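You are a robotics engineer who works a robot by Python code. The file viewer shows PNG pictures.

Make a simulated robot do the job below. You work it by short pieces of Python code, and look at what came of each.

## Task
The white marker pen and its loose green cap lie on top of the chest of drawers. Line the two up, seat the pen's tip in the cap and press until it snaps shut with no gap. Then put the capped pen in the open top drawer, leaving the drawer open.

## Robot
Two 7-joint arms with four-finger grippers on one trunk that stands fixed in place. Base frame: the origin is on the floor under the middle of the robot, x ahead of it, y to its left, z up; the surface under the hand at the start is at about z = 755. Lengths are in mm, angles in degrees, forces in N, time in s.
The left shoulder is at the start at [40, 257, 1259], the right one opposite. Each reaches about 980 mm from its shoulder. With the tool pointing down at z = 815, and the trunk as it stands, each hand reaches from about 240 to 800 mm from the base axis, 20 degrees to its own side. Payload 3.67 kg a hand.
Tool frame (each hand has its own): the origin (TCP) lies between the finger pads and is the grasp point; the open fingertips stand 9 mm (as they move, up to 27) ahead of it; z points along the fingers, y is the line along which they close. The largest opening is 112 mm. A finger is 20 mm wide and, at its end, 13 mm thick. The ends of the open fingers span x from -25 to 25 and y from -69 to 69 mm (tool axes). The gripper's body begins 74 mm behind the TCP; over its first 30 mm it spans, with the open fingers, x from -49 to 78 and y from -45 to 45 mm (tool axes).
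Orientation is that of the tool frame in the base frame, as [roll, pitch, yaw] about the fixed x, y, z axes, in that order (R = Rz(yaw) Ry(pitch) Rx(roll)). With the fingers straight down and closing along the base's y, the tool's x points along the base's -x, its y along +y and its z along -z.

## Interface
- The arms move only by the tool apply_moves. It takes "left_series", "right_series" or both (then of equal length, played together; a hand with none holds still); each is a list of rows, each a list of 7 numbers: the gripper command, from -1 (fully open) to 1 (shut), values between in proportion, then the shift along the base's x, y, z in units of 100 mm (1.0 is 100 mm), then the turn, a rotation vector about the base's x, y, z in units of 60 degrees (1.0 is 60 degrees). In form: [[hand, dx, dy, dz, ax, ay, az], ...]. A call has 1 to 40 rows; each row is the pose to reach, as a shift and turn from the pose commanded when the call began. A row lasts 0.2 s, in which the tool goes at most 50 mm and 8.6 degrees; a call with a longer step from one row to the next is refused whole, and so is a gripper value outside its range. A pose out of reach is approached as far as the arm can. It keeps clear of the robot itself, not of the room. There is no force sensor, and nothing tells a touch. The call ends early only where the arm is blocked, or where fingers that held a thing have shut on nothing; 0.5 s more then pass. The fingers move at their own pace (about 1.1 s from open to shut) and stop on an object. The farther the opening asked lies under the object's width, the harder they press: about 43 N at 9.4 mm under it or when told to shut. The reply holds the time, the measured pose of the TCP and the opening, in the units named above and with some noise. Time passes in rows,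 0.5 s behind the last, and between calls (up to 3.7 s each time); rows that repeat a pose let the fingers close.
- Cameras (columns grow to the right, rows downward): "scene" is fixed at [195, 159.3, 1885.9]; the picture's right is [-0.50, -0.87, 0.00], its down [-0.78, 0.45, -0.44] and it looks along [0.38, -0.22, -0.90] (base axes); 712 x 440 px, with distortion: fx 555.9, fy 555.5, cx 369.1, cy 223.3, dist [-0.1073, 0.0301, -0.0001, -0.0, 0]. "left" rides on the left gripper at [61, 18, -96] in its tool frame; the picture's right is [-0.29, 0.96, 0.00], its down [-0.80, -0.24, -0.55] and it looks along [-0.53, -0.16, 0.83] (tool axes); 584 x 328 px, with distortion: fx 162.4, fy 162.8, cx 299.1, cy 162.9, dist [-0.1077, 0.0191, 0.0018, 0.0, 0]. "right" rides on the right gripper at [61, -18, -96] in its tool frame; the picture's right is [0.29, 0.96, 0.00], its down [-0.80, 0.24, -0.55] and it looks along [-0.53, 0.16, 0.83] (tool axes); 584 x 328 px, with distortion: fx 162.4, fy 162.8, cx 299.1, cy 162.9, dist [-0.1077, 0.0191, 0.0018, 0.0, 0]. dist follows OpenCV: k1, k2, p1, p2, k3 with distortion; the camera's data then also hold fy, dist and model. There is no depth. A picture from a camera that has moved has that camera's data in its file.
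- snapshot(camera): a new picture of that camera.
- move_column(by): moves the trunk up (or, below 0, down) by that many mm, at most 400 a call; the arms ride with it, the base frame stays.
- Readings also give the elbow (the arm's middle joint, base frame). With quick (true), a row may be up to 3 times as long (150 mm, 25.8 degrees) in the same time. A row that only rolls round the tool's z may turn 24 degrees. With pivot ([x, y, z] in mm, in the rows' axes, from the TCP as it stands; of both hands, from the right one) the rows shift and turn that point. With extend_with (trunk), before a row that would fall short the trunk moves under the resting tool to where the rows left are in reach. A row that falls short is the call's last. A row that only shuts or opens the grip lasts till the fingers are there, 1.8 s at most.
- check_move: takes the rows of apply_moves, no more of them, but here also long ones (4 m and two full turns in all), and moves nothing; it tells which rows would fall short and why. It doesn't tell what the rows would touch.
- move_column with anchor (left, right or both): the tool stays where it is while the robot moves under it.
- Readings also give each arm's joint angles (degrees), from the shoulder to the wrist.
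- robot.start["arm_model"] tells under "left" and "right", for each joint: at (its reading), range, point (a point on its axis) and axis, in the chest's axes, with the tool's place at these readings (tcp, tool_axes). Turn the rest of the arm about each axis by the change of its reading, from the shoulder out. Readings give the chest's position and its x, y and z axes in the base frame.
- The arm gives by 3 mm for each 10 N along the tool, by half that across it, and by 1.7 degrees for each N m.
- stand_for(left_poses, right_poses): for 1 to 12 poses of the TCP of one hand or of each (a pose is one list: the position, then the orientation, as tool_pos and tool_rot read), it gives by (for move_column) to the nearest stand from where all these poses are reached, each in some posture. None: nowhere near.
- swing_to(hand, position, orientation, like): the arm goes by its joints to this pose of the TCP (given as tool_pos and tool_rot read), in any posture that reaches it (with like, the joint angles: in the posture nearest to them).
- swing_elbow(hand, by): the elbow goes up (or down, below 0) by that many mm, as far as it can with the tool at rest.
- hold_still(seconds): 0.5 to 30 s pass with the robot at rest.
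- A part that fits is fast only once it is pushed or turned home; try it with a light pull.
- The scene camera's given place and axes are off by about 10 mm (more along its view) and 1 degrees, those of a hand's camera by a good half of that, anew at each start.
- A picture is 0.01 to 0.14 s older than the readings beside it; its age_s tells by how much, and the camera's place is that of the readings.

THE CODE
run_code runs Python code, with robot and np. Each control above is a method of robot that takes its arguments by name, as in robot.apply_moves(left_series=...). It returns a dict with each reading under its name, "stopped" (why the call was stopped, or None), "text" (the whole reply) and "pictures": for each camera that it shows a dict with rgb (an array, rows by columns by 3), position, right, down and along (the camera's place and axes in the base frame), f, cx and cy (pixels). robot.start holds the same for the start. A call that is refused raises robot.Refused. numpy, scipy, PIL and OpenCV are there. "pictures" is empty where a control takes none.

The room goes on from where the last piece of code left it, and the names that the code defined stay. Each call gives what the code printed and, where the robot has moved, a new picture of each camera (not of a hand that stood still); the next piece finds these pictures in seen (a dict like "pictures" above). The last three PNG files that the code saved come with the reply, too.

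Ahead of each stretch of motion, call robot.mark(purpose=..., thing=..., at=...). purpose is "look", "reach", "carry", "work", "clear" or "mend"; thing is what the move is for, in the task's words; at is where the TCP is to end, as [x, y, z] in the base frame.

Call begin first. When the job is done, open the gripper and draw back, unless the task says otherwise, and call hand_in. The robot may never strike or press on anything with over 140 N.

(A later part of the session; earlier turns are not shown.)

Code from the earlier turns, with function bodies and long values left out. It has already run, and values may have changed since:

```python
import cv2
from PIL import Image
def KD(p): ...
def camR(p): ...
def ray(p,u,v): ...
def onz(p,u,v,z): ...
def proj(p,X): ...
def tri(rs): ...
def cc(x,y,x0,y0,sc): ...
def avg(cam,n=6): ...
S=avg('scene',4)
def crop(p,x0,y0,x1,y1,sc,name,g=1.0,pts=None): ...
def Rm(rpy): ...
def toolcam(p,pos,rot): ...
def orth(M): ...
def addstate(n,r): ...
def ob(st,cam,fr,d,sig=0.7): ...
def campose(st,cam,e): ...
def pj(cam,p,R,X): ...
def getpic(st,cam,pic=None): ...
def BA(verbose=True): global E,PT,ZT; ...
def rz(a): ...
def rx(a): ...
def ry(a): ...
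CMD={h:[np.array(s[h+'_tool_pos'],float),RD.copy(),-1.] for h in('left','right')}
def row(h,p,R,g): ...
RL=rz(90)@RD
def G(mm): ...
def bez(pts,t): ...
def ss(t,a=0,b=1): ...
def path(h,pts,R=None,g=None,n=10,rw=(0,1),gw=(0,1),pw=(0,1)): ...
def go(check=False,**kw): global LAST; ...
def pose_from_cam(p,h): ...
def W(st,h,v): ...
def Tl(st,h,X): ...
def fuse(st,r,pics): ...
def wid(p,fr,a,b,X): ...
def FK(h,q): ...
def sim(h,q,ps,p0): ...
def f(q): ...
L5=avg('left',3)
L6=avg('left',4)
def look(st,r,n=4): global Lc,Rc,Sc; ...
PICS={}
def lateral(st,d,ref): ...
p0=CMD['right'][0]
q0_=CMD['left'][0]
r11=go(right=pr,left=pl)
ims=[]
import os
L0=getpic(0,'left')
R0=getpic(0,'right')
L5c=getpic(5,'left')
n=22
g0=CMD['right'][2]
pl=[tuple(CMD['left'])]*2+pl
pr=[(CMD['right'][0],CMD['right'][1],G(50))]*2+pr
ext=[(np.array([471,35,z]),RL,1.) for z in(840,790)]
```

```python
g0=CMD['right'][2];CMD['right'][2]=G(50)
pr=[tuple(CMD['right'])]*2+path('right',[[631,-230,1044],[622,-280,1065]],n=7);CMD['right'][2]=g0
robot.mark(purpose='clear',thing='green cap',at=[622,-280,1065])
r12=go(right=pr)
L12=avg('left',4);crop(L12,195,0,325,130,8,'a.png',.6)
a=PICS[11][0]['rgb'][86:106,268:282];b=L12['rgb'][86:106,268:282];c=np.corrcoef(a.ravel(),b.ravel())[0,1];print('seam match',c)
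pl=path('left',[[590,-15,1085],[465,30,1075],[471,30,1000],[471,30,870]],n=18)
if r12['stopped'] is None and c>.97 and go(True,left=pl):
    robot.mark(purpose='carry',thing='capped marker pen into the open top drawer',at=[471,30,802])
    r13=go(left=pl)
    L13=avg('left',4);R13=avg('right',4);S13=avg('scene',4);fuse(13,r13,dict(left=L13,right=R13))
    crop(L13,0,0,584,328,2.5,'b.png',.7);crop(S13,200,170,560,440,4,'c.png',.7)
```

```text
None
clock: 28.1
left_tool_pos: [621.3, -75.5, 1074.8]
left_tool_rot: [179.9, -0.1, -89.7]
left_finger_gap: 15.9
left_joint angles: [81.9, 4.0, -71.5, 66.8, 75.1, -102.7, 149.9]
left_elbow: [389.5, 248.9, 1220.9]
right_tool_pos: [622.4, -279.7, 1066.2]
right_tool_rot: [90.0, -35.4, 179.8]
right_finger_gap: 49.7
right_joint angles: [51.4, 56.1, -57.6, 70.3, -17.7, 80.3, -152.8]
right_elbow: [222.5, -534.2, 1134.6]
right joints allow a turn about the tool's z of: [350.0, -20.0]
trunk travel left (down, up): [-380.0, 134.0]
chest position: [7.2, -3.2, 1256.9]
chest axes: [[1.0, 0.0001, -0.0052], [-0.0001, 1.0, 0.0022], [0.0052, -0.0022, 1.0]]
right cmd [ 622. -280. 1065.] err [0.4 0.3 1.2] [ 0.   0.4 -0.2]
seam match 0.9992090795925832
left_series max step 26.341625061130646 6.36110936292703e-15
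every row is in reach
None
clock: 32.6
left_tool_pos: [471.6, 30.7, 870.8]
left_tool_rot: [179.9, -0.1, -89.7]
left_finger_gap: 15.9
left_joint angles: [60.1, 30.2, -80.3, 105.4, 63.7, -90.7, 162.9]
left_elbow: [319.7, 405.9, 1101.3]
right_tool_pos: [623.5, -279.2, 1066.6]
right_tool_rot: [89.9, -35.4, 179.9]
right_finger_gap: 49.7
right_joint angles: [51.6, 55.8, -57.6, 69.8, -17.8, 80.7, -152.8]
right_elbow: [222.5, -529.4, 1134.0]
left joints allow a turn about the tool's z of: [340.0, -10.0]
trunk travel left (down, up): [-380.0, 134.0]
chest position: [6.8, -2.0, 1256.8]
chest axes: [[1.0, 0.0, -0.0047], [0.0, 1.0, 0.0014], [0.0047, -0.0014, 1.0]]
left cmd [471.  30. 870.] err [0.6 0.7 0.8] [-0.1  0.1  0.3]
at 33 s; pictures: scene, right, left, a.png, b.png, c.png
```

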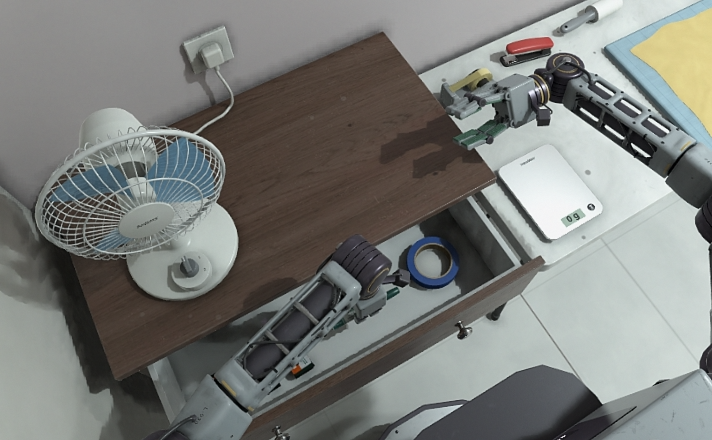

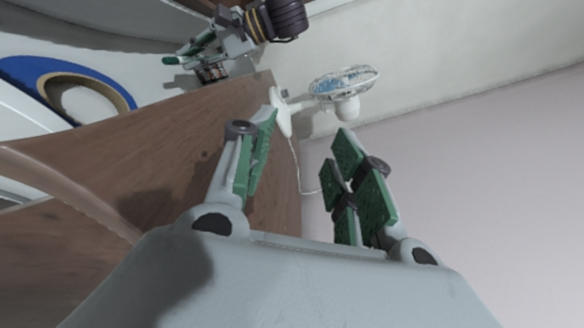

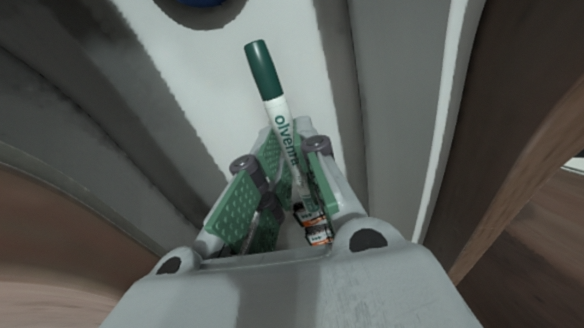

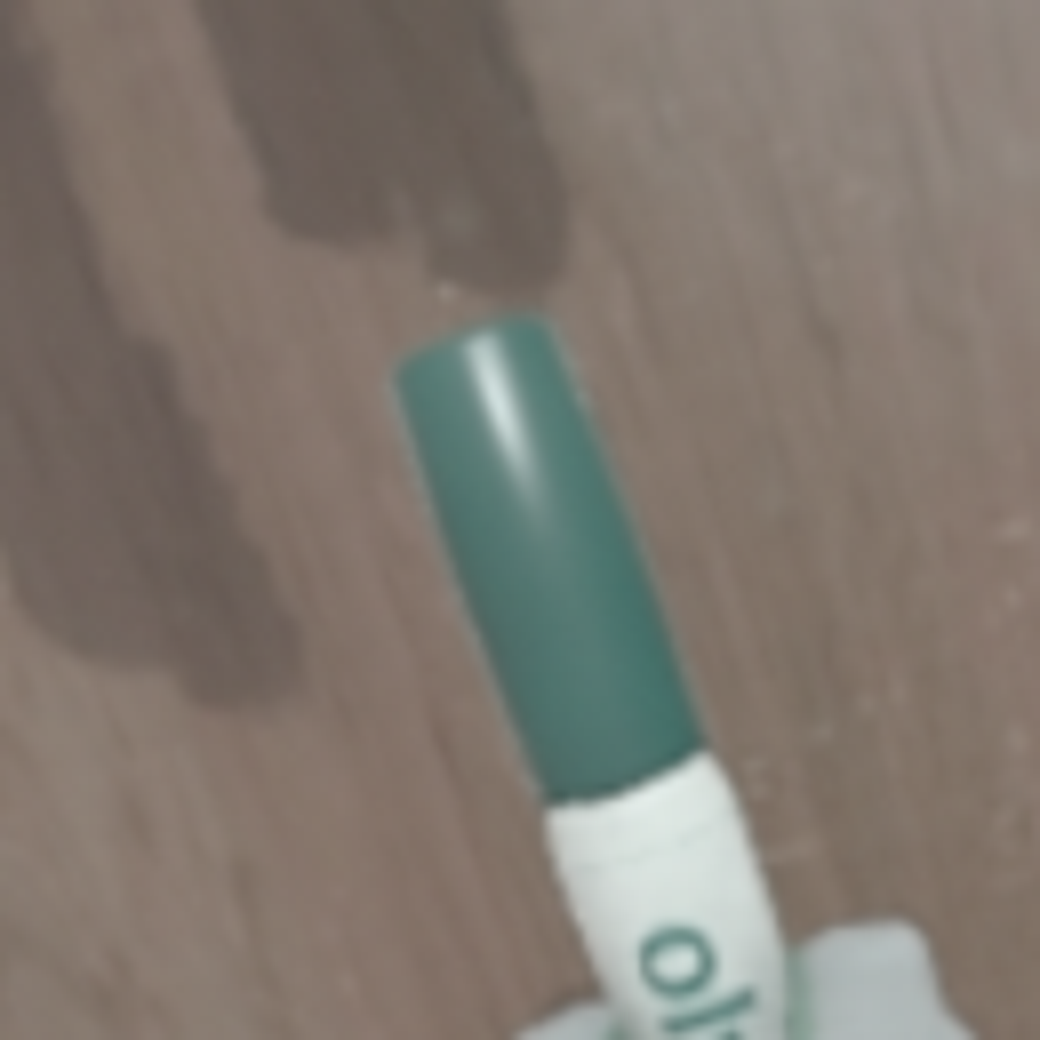

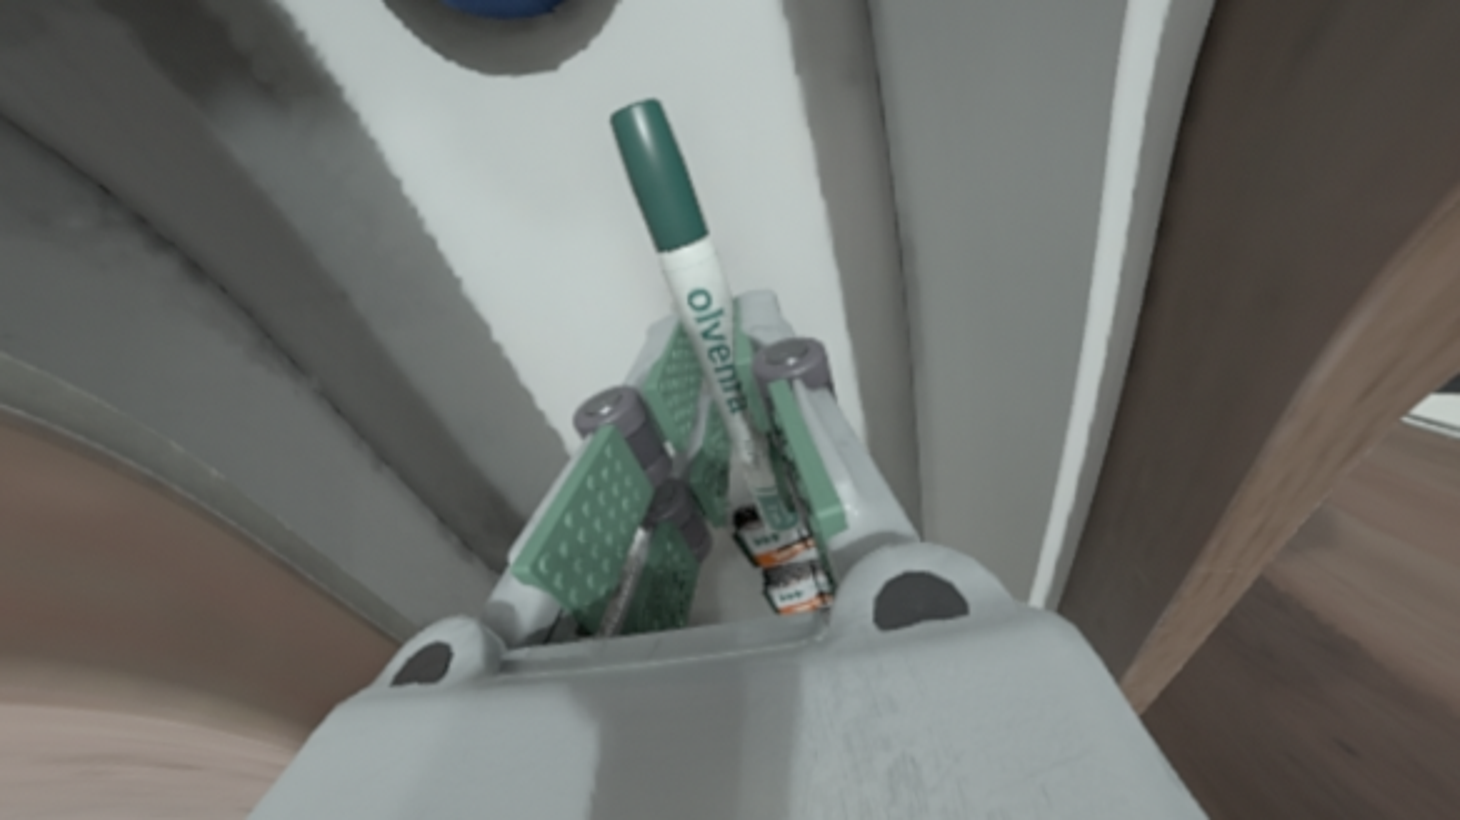

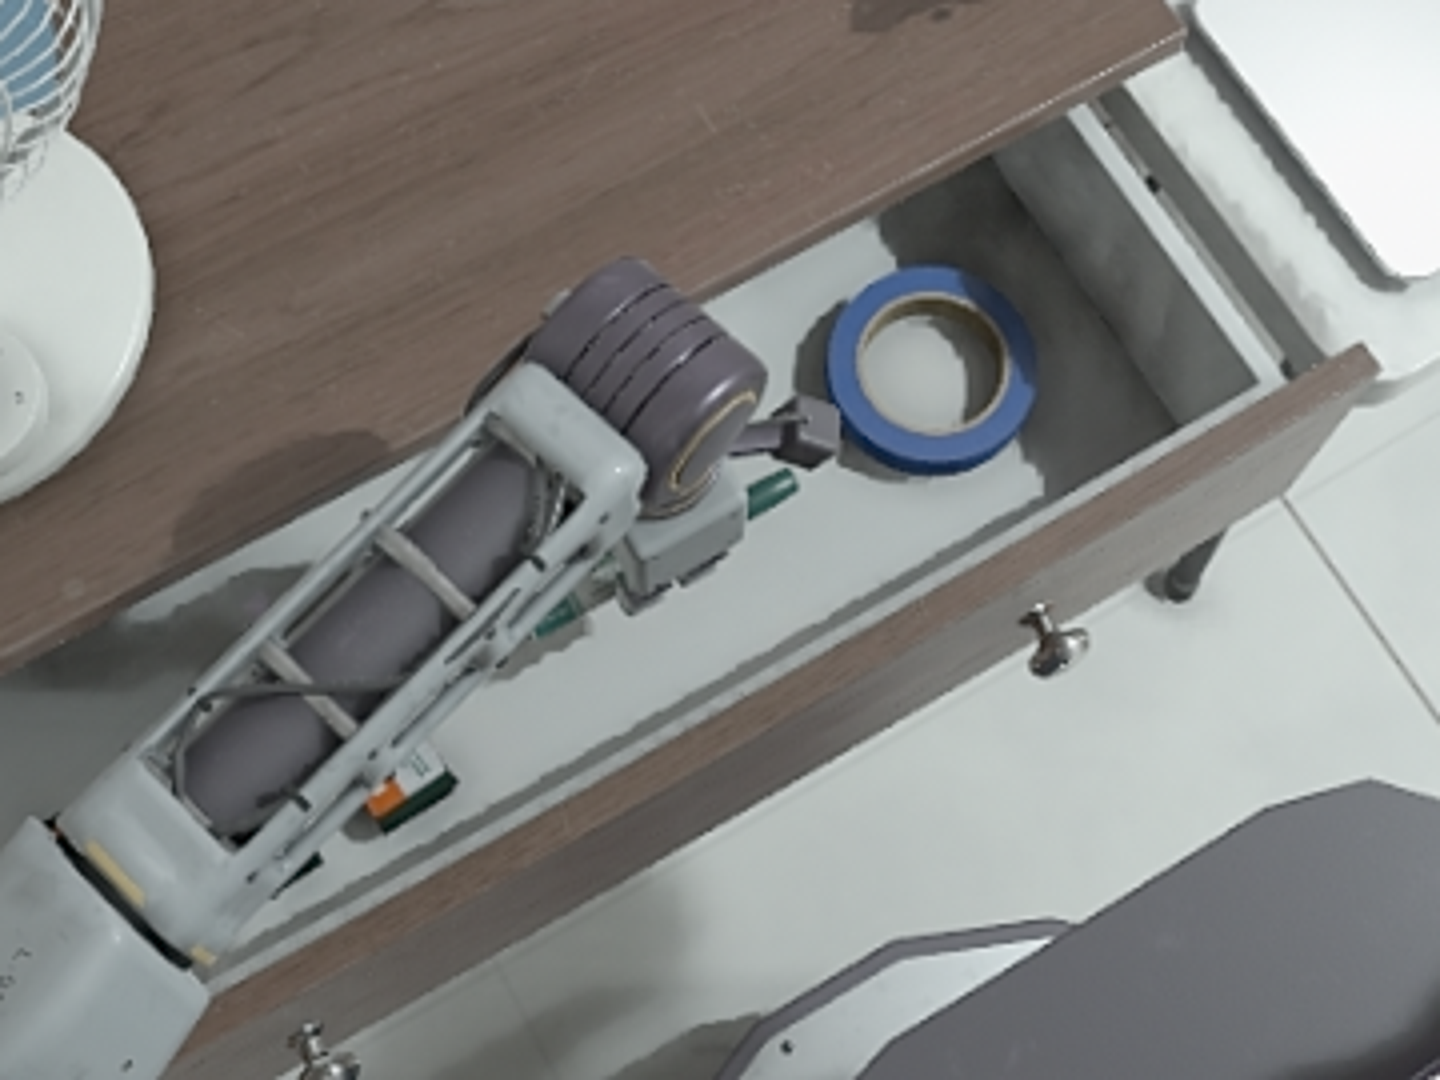

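```python
from scipy.ndimage import map_coordinates
def profile(st,cam,pic,ys,xs,z):
    p=getpic(st,cam);g=np.asarray(pic['rgb'],float).mean(2)
    out=[]
    for y in ys:
        uv=proj(p,[[x,y,z] for x in xs]);out.append(map_coordinates(g,[uv[:,1],uv[:,0]],order=1,cval=np.nan))
    return np.nanmedian(out,0),p['position']
def ortho(st,cam,pic,z):
    p=getpic(st,cam);X,Y=np.meshgrid(np.arange(580,330,-.8),np.arange(300,-270,-.4),indexing='ij')
    uv=proj(p,np.c_[X.ravel(),Y.ravel(),np.full(X.size,z)]).reshape(*X.shape,2).astype(np.float32)
    im=cv2.remap((255*(np.asarray(pic['rgb'])/255)**.7).astype(np.uint8),uv[...,0],uv[...,1],cv2.INTER_CUBIC)
    for x in(400,450,500):im[int((580-x)/.8),::6]=[255,0,0]
    for y in(-200,-100,0,100,200):im[::6,int((300-y)/.4)]=[255,0,0]
    print(st,cam,p['position']);return im
Image.fromarray(np.vstack([ortho(13,'scene',S13,766),ortho(13,'left',L13,766),ortho(13,'right',R13,766),ortho(6,'left',L6,766)])).save('a.png')
crop(R13,0,0,280,140,5,'b.png',.7)
```

```text
13 scene [ 193.01  171.92 1898.2 ]
13 left [447.49 -31.62 967.31]
13 right [ 564.66 -374.96 1084.92]
6 left [ 594.69 -135.08 1115.05]
at 33 s; pictures: a.png, b.png
```

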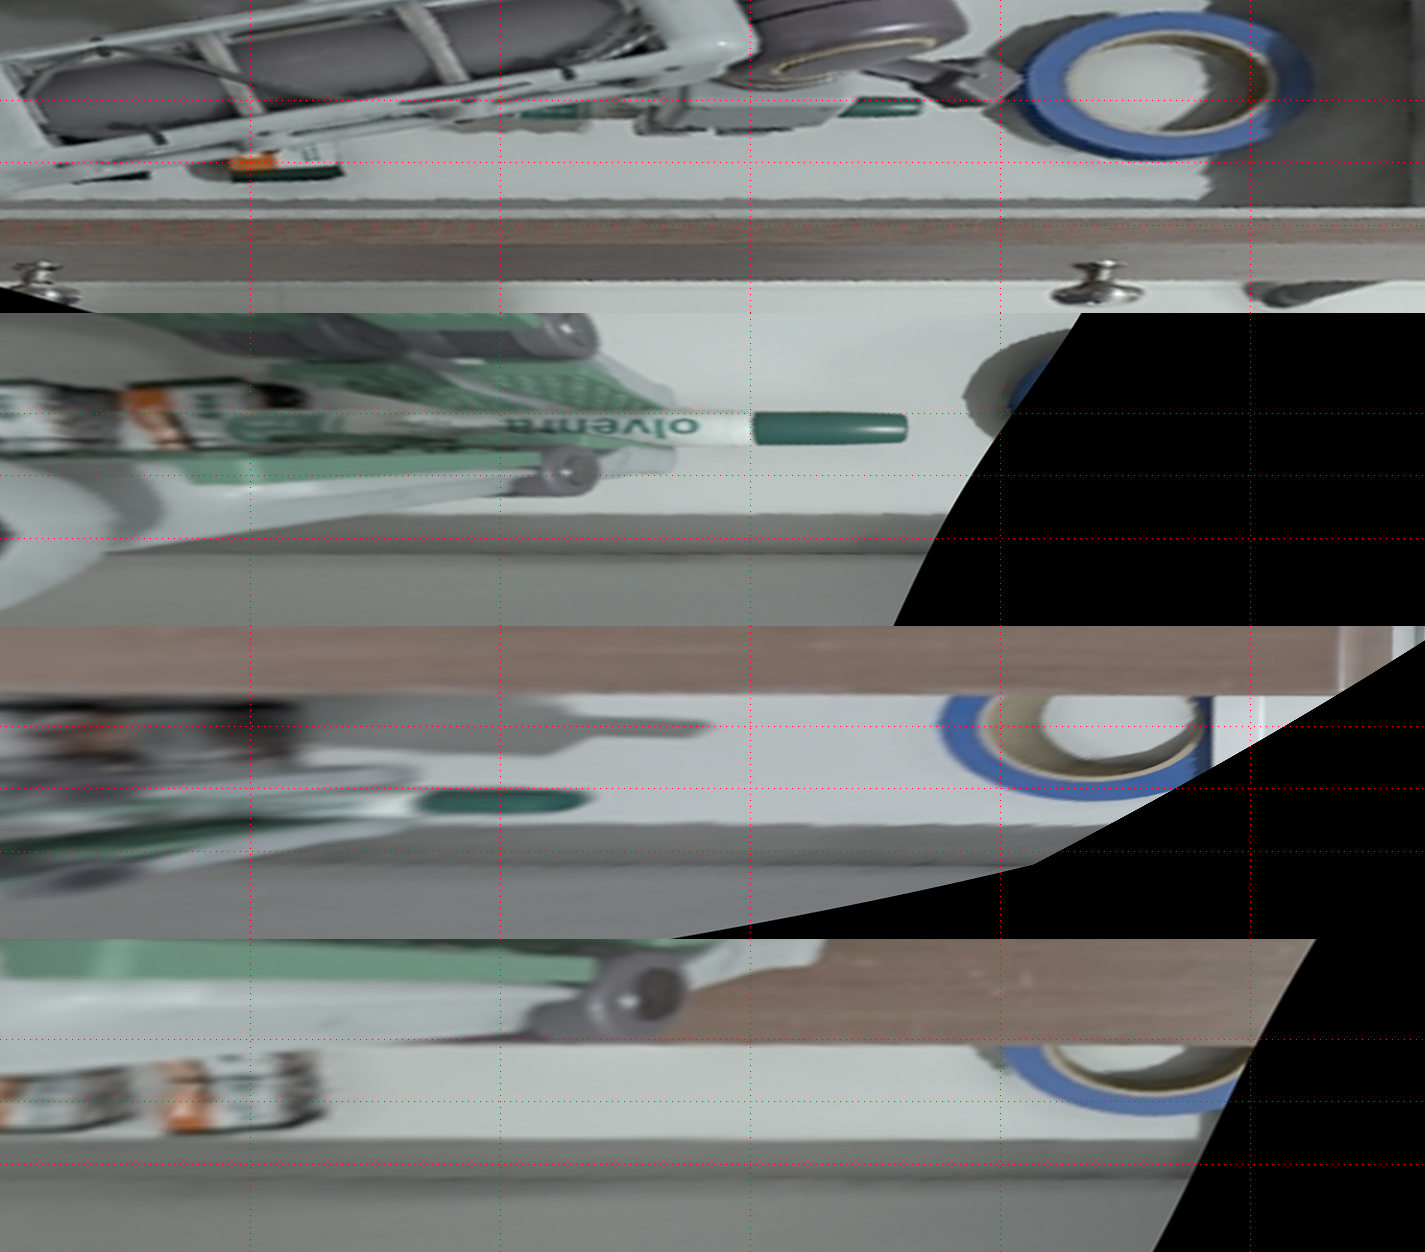

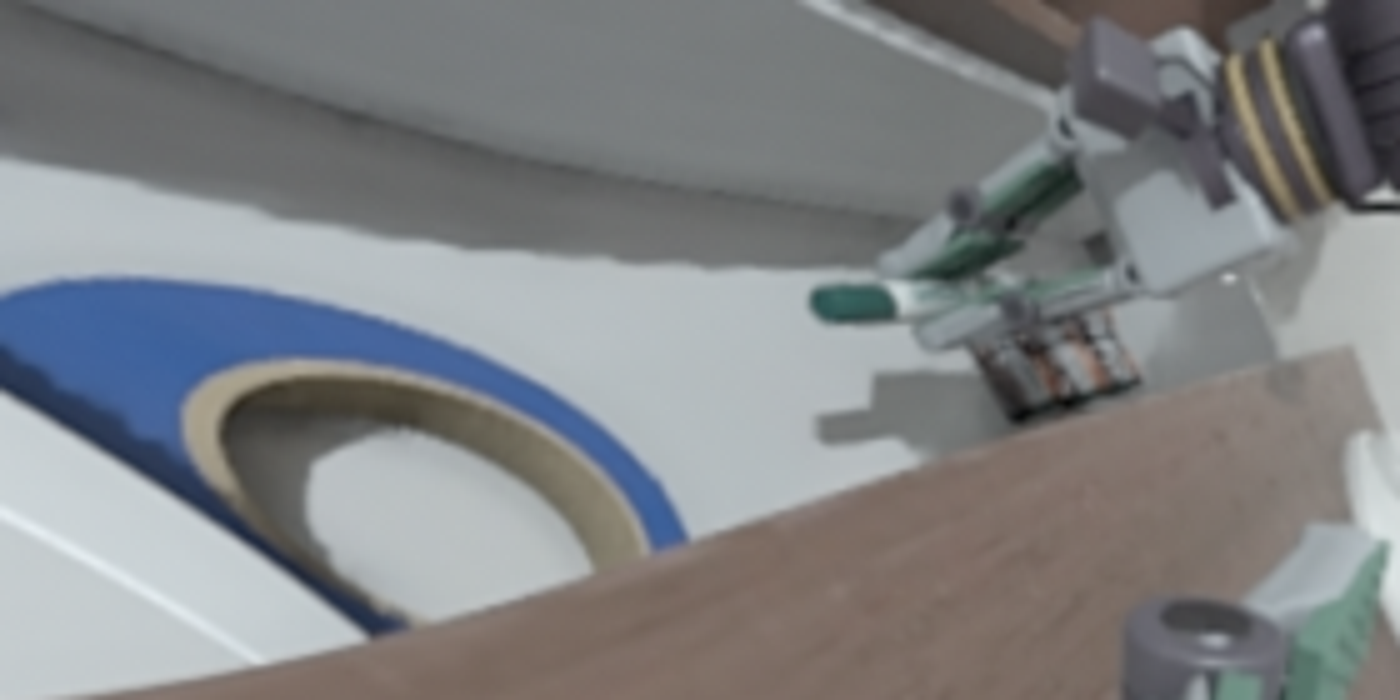

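```python
pl=path('left',[[471,30,810],[471,30,796.5]],n=9)
if go(True,left=pl):
    robot.mark(purpose='carry',thing='capped marker pen into the open top drawer',at=[471,30,797])
    r14=go(left=pl)
    L14=avg('left',4);R14=avg('right',4);fuse(14,r14,dict(left=L14,right=R14))
    crop(L14,195,0,365,170,7,'a.png',.7);crop(R14,120,20,260,110,10,'b.png',.7)
```

```text
left_series max step 13.969344668551908 6.36110936292703e-15
every row is in reach
None
clock: 34.6
left_tool_pos: [470.3, 28.7, 797.1]
left_tool_rot: [179.9, 0.0, -89.7]
left_finger_gap: 15.9
left_joint angles: [55.7, 28.4, -84.0, 99.2, 58.5, -84.1, 161.0]
left_elbow: [311.1, 396.9, 1076.1]
right_tool_pos: [623.4, -279.2, 1066.7]
right_tool_rot: [89.9, -35.4, 179.9]
right_finger_gap: 49.7
right_joint angles: [51.5, 55.8, -57.6, 69.7, -17.8, 80.7, -152.9]
right_elbow: [222.5, -529.4, 1134.0]
left joints allow a turn about the tool's z of: [340.0, -50.0]
trunk travel left (down, up): [-380.0, 134.0]
chest position: [6.1, -1.6, 1257.1]
chest axes: [[1.0, 0.0, -0.0046], [0.0, 1.0, 0.0014], [0.0046, -0.0014, 1.0]]
left cmd [471.   30.  796.5] err [-0.7 -1.3  0.6] [-0.   0.1  0.3]
at 35 s; pictures: scene, left, a.png, b.png
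```

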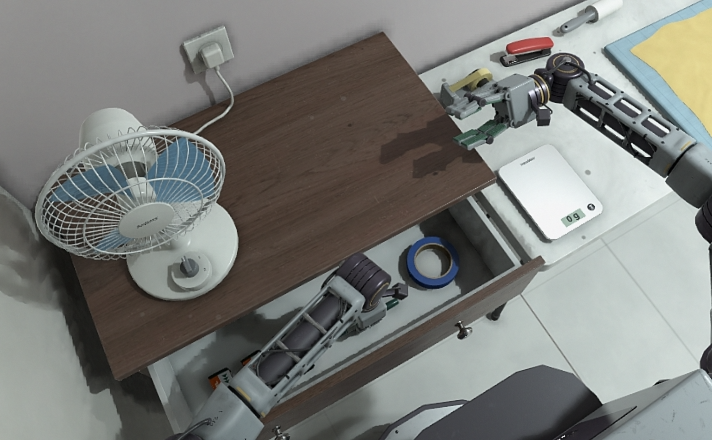

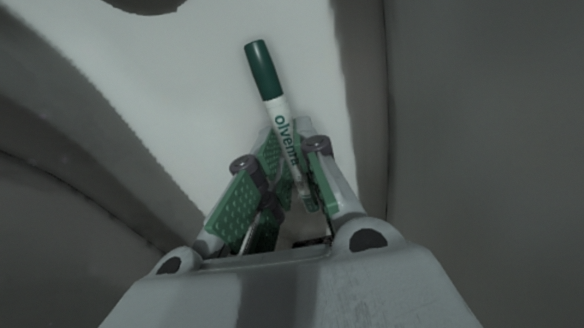

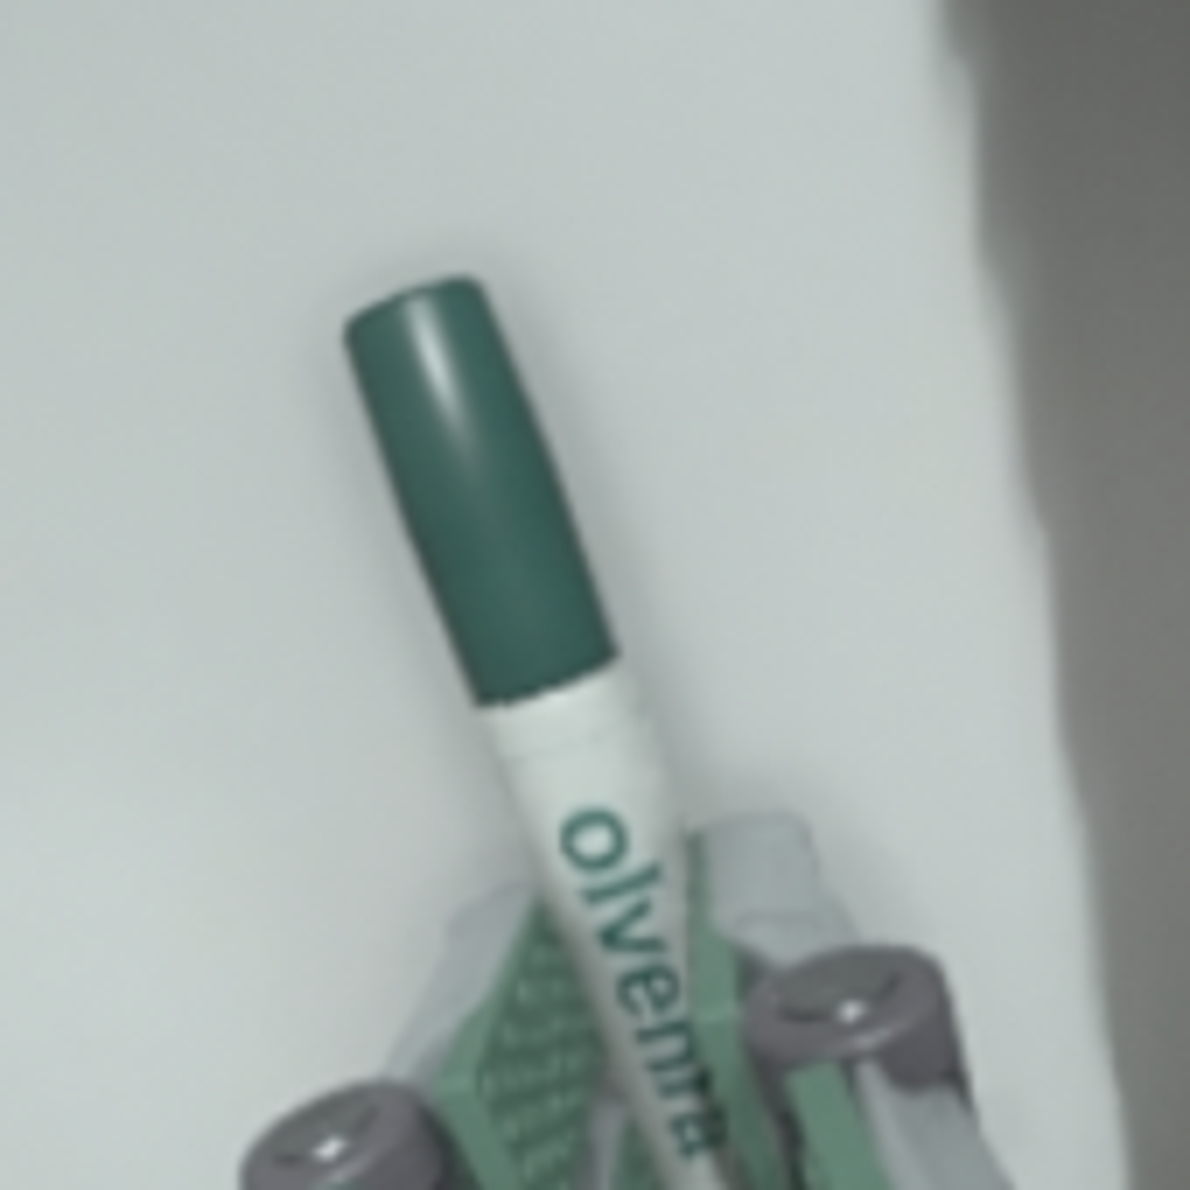

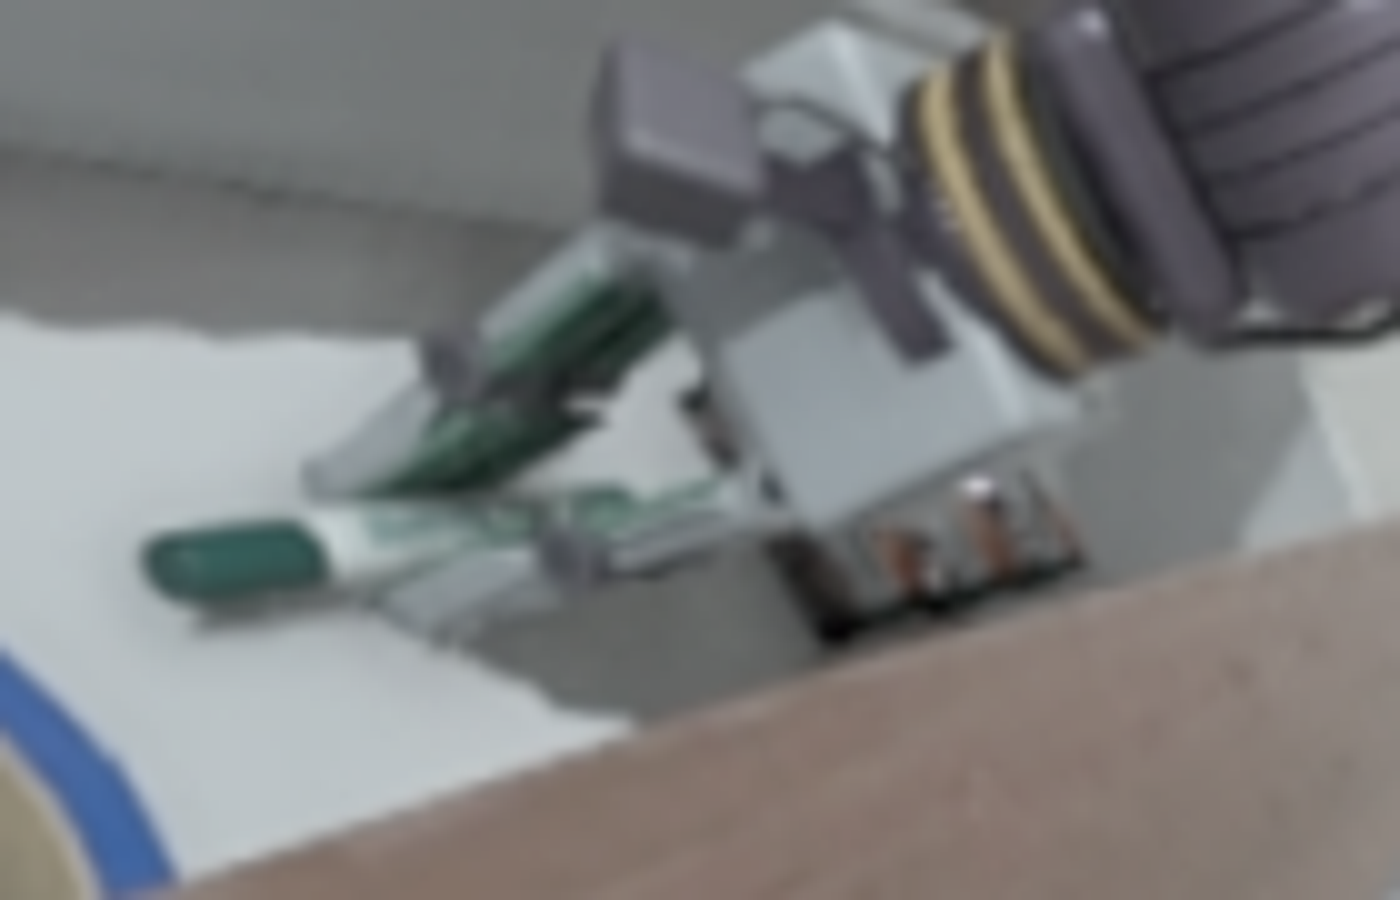

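```python
g0=CMD['left'][2];CMD['left'][2]=G(42)
pl=[tuple(CMD['left'])]*3+path('left',[[471,30,950],[471,30,1010],[485,25,1055]],g=-1,n=14,gw=(.62,1));CMD['left'][2]=g0
pr=path('right',[CMD['right'][0]],g=-1,n=17,gw=(.6,1))
print([(q[0].round().tolist(),round(float(q[2]),2)) for q in pl[-7:]])
if go(True,left=pl,right=pr):
    robot.mark(purpose='clear',thing='capped marker pen',at=[485,25,1055])
    r15=go(left=pl,right=pr)
    L15=avg('left',4);S15=avg('scene',4);R15=avg('right',4);fuse(15,r15,dict(left=L15,right=R15))
    crop(L15,230,50,370,190,8,'a.png',.7);crop(S15,0,0,712,440,2,'b.png',.8)
    Image.fromarray(np.clip(np.abs(S15['rgb']-S['rgb']).mean(2)*4,0,255).astype(np.uint8)).resize((1424,880)).save('c.png')
```

```text
[([474.0, 29.0, 990.0], 0.25), ([476.0, 28.0, 1010.0], 0.24), ([478.0, 27.0, 1026.0], 0.06), ([481.0, 27.0, 1038.0], -0.26), ([483.0, 26.0, 1047.0], -0.6), ([484.0, 25.0, 1053.0], -0.88), ([485.0, 25.0, 1055.0], -1.0)]
left_series max step 31.4792333925515 6.36110936292703e-15
right_series max step 2.5421149729252077e-13 0.0
every row is in reach
None
clock: 38.8
left_tool_pos: [484.9, 24.1, 1055.0]
left_tool_rot: [179.8, 0.0, -89.9]
left_finger_gap: 111.5
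left_joint angles: [74.7, 28.1, -71.2, 107.7, 80.3, -104.8, 166.3]
left_elbow: [355.0, 395.7, 1183.4]
right_tool_pos: [622.9, -278.2, 1067.2]
right_tool_rot: [89.9, -35.0, 179.9]
right_finger_gap: 111.9
right_joint angles: [51.4, 55.7, -57.5, 69.8, -17.8, 80.7, -153.1]
right_elbow: [222.5, -529.4, 1134.0]
left joints allow a turn about the tool's z of: [330.0, -10.0]
right joints allow a turn about the tool's z of: [350.0, -20.0]
trunk travel left (down, up): [-380.0, 134.0]
chest position: [6.0, -1.0, 1257.9]
chest axes: [[1.0, 0.0, -0.0048], [0.0, 1.0, 0.0014], [0.0048, -0.0014, 1.0]]
left cmd [ 485.   25. 1055.] err [-0.1 -0.9  0. ] [-0.   0.2  0.1]
right cmd [ 622. -280. 1065.] err [0.9 1.8 2.2] [ 0.08 -0.   -0.16]
at 39 s; pictures: scene, right, left, a.png, b.png, c.png
```

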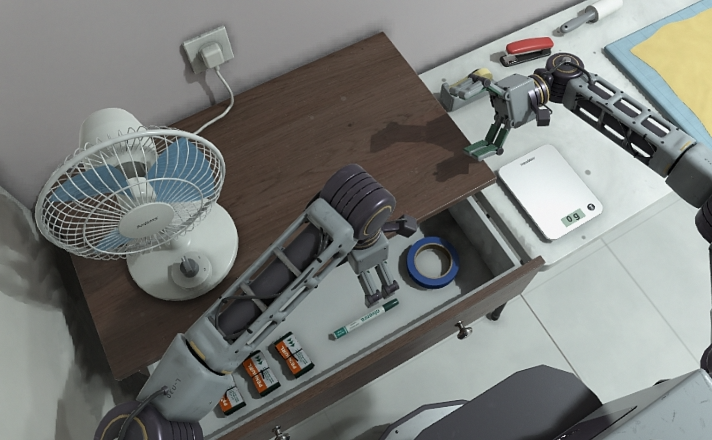

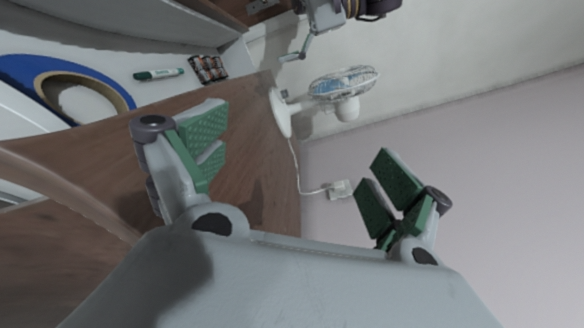

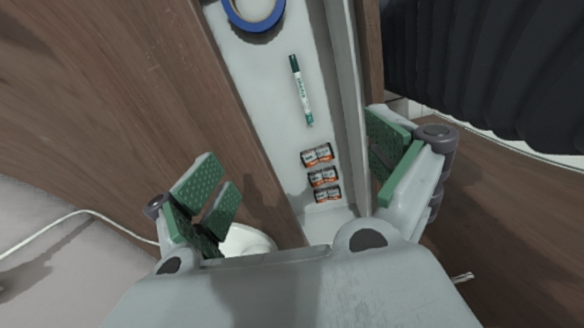

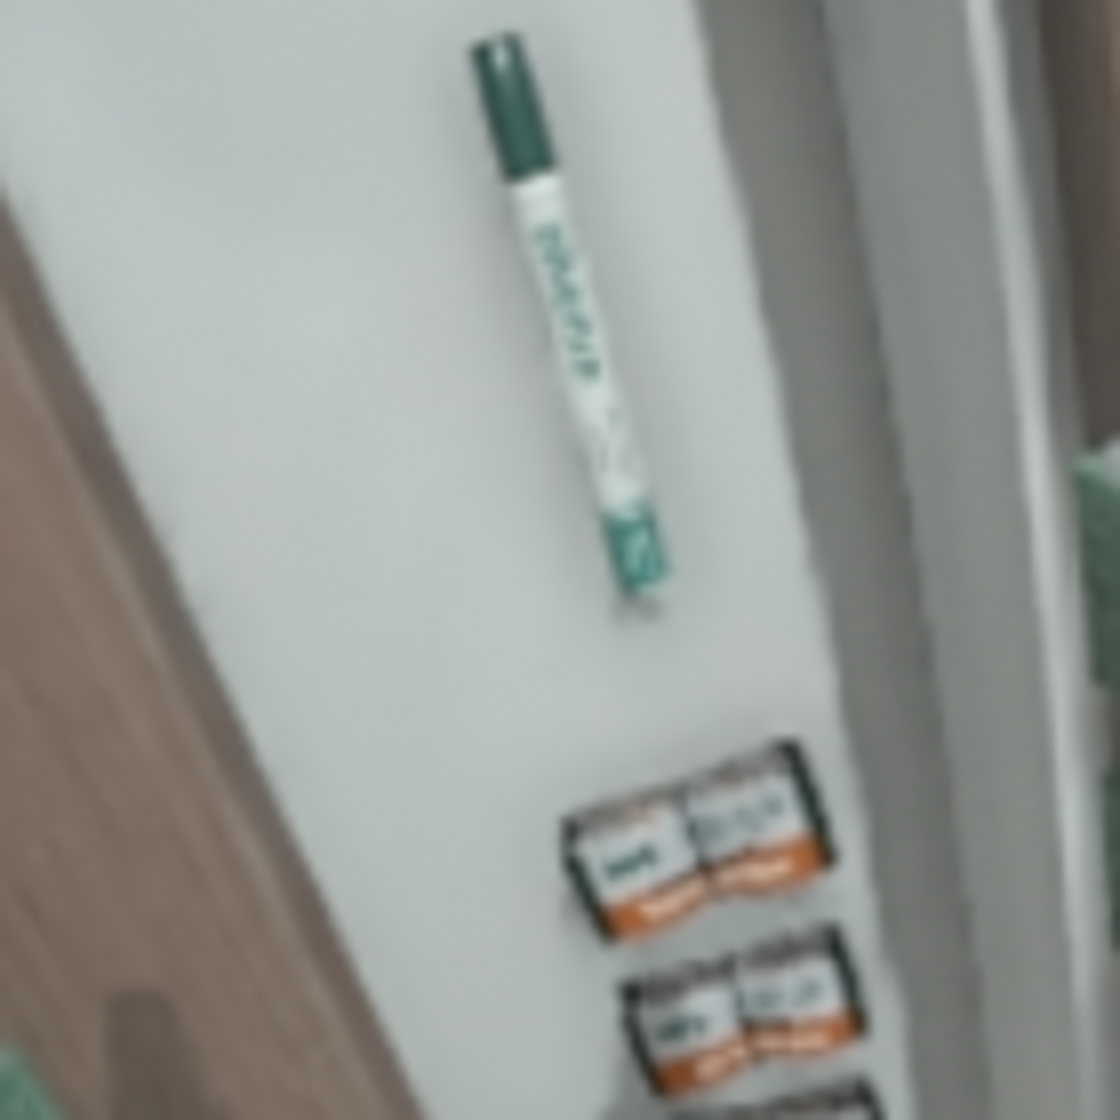

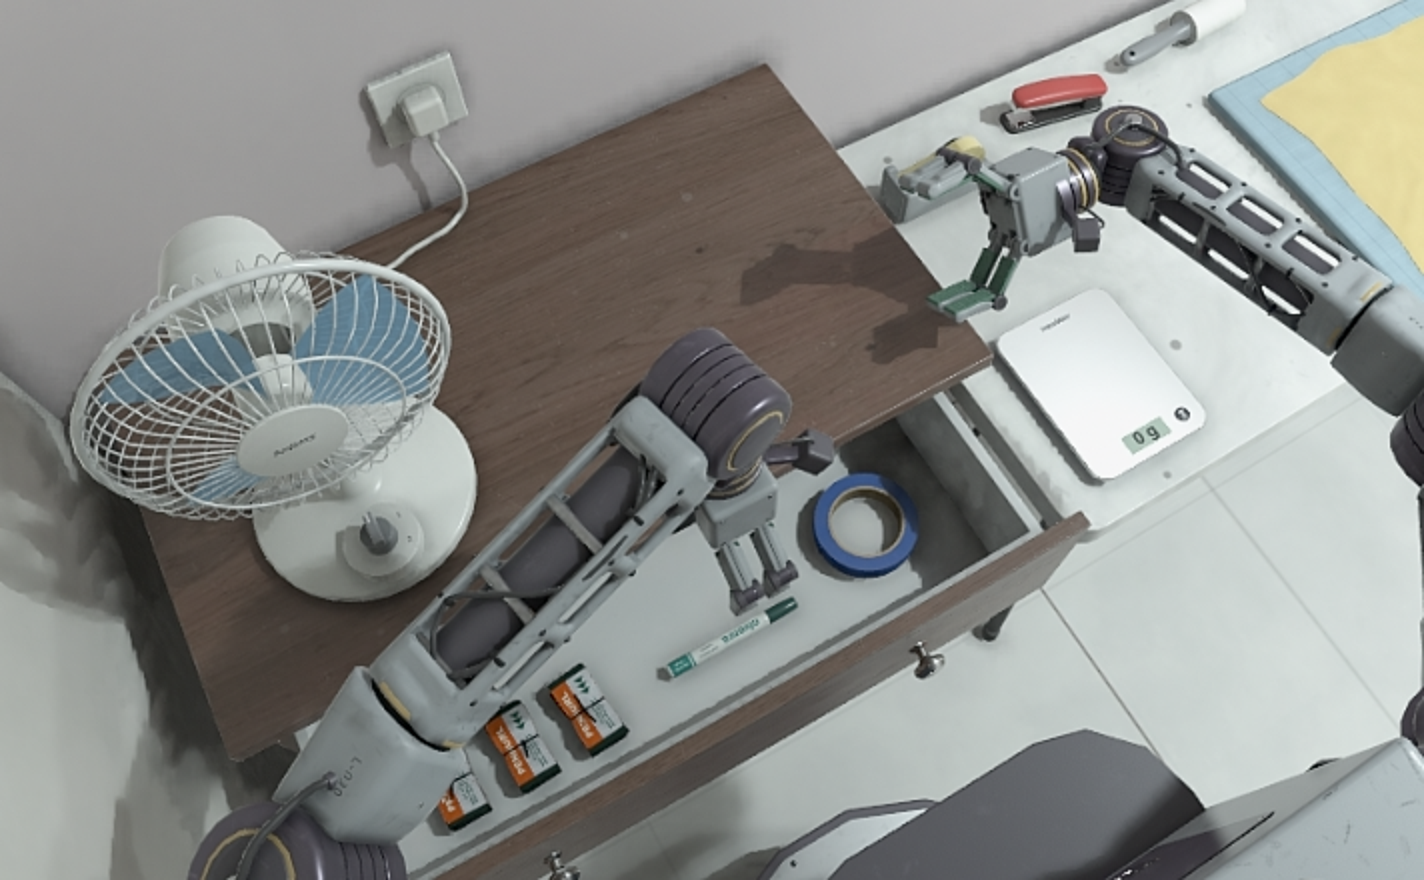

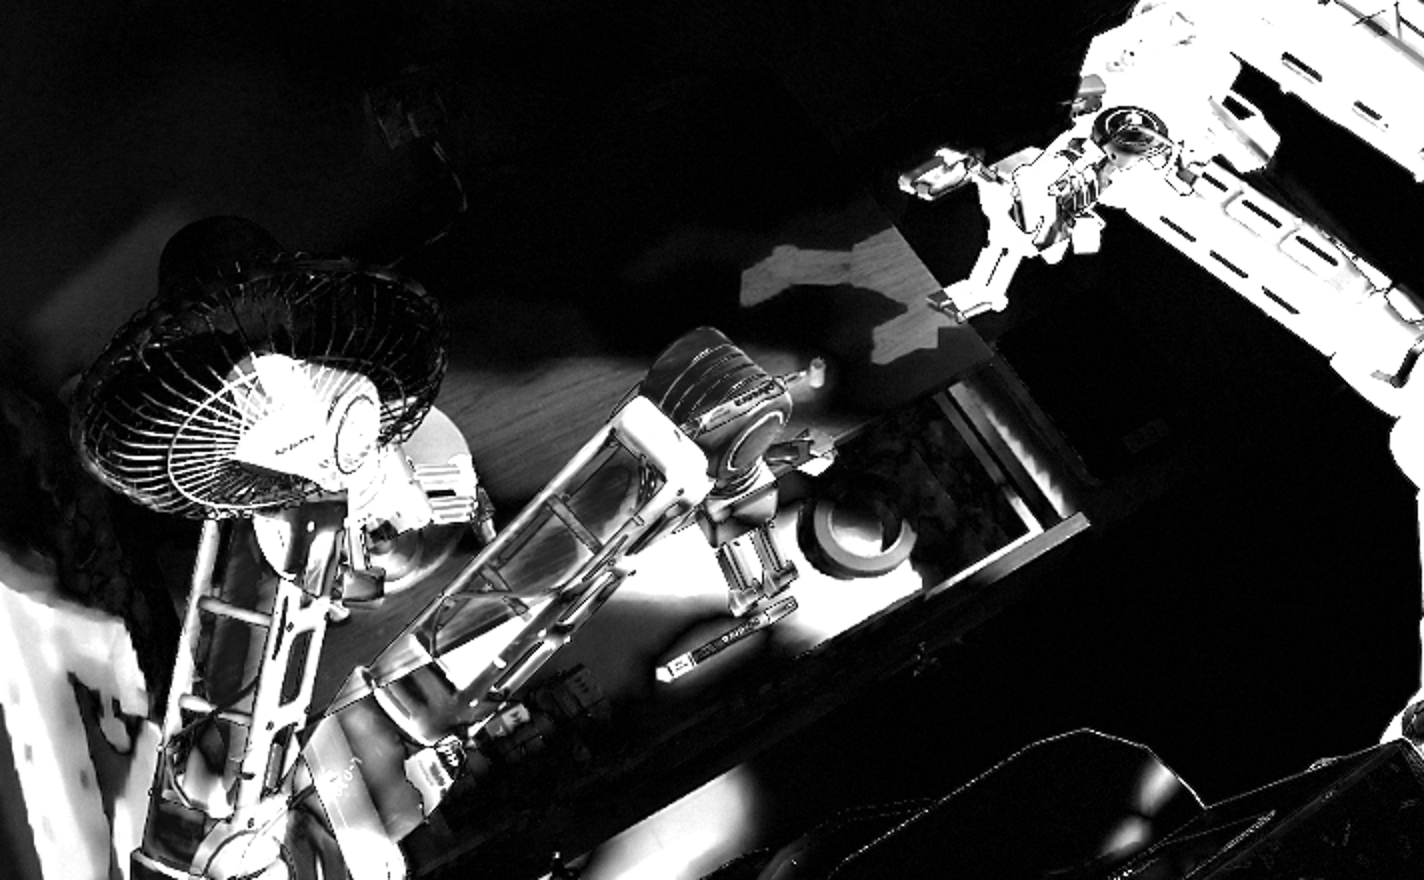

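Request:
hand_in()

```text
Handed in.
```

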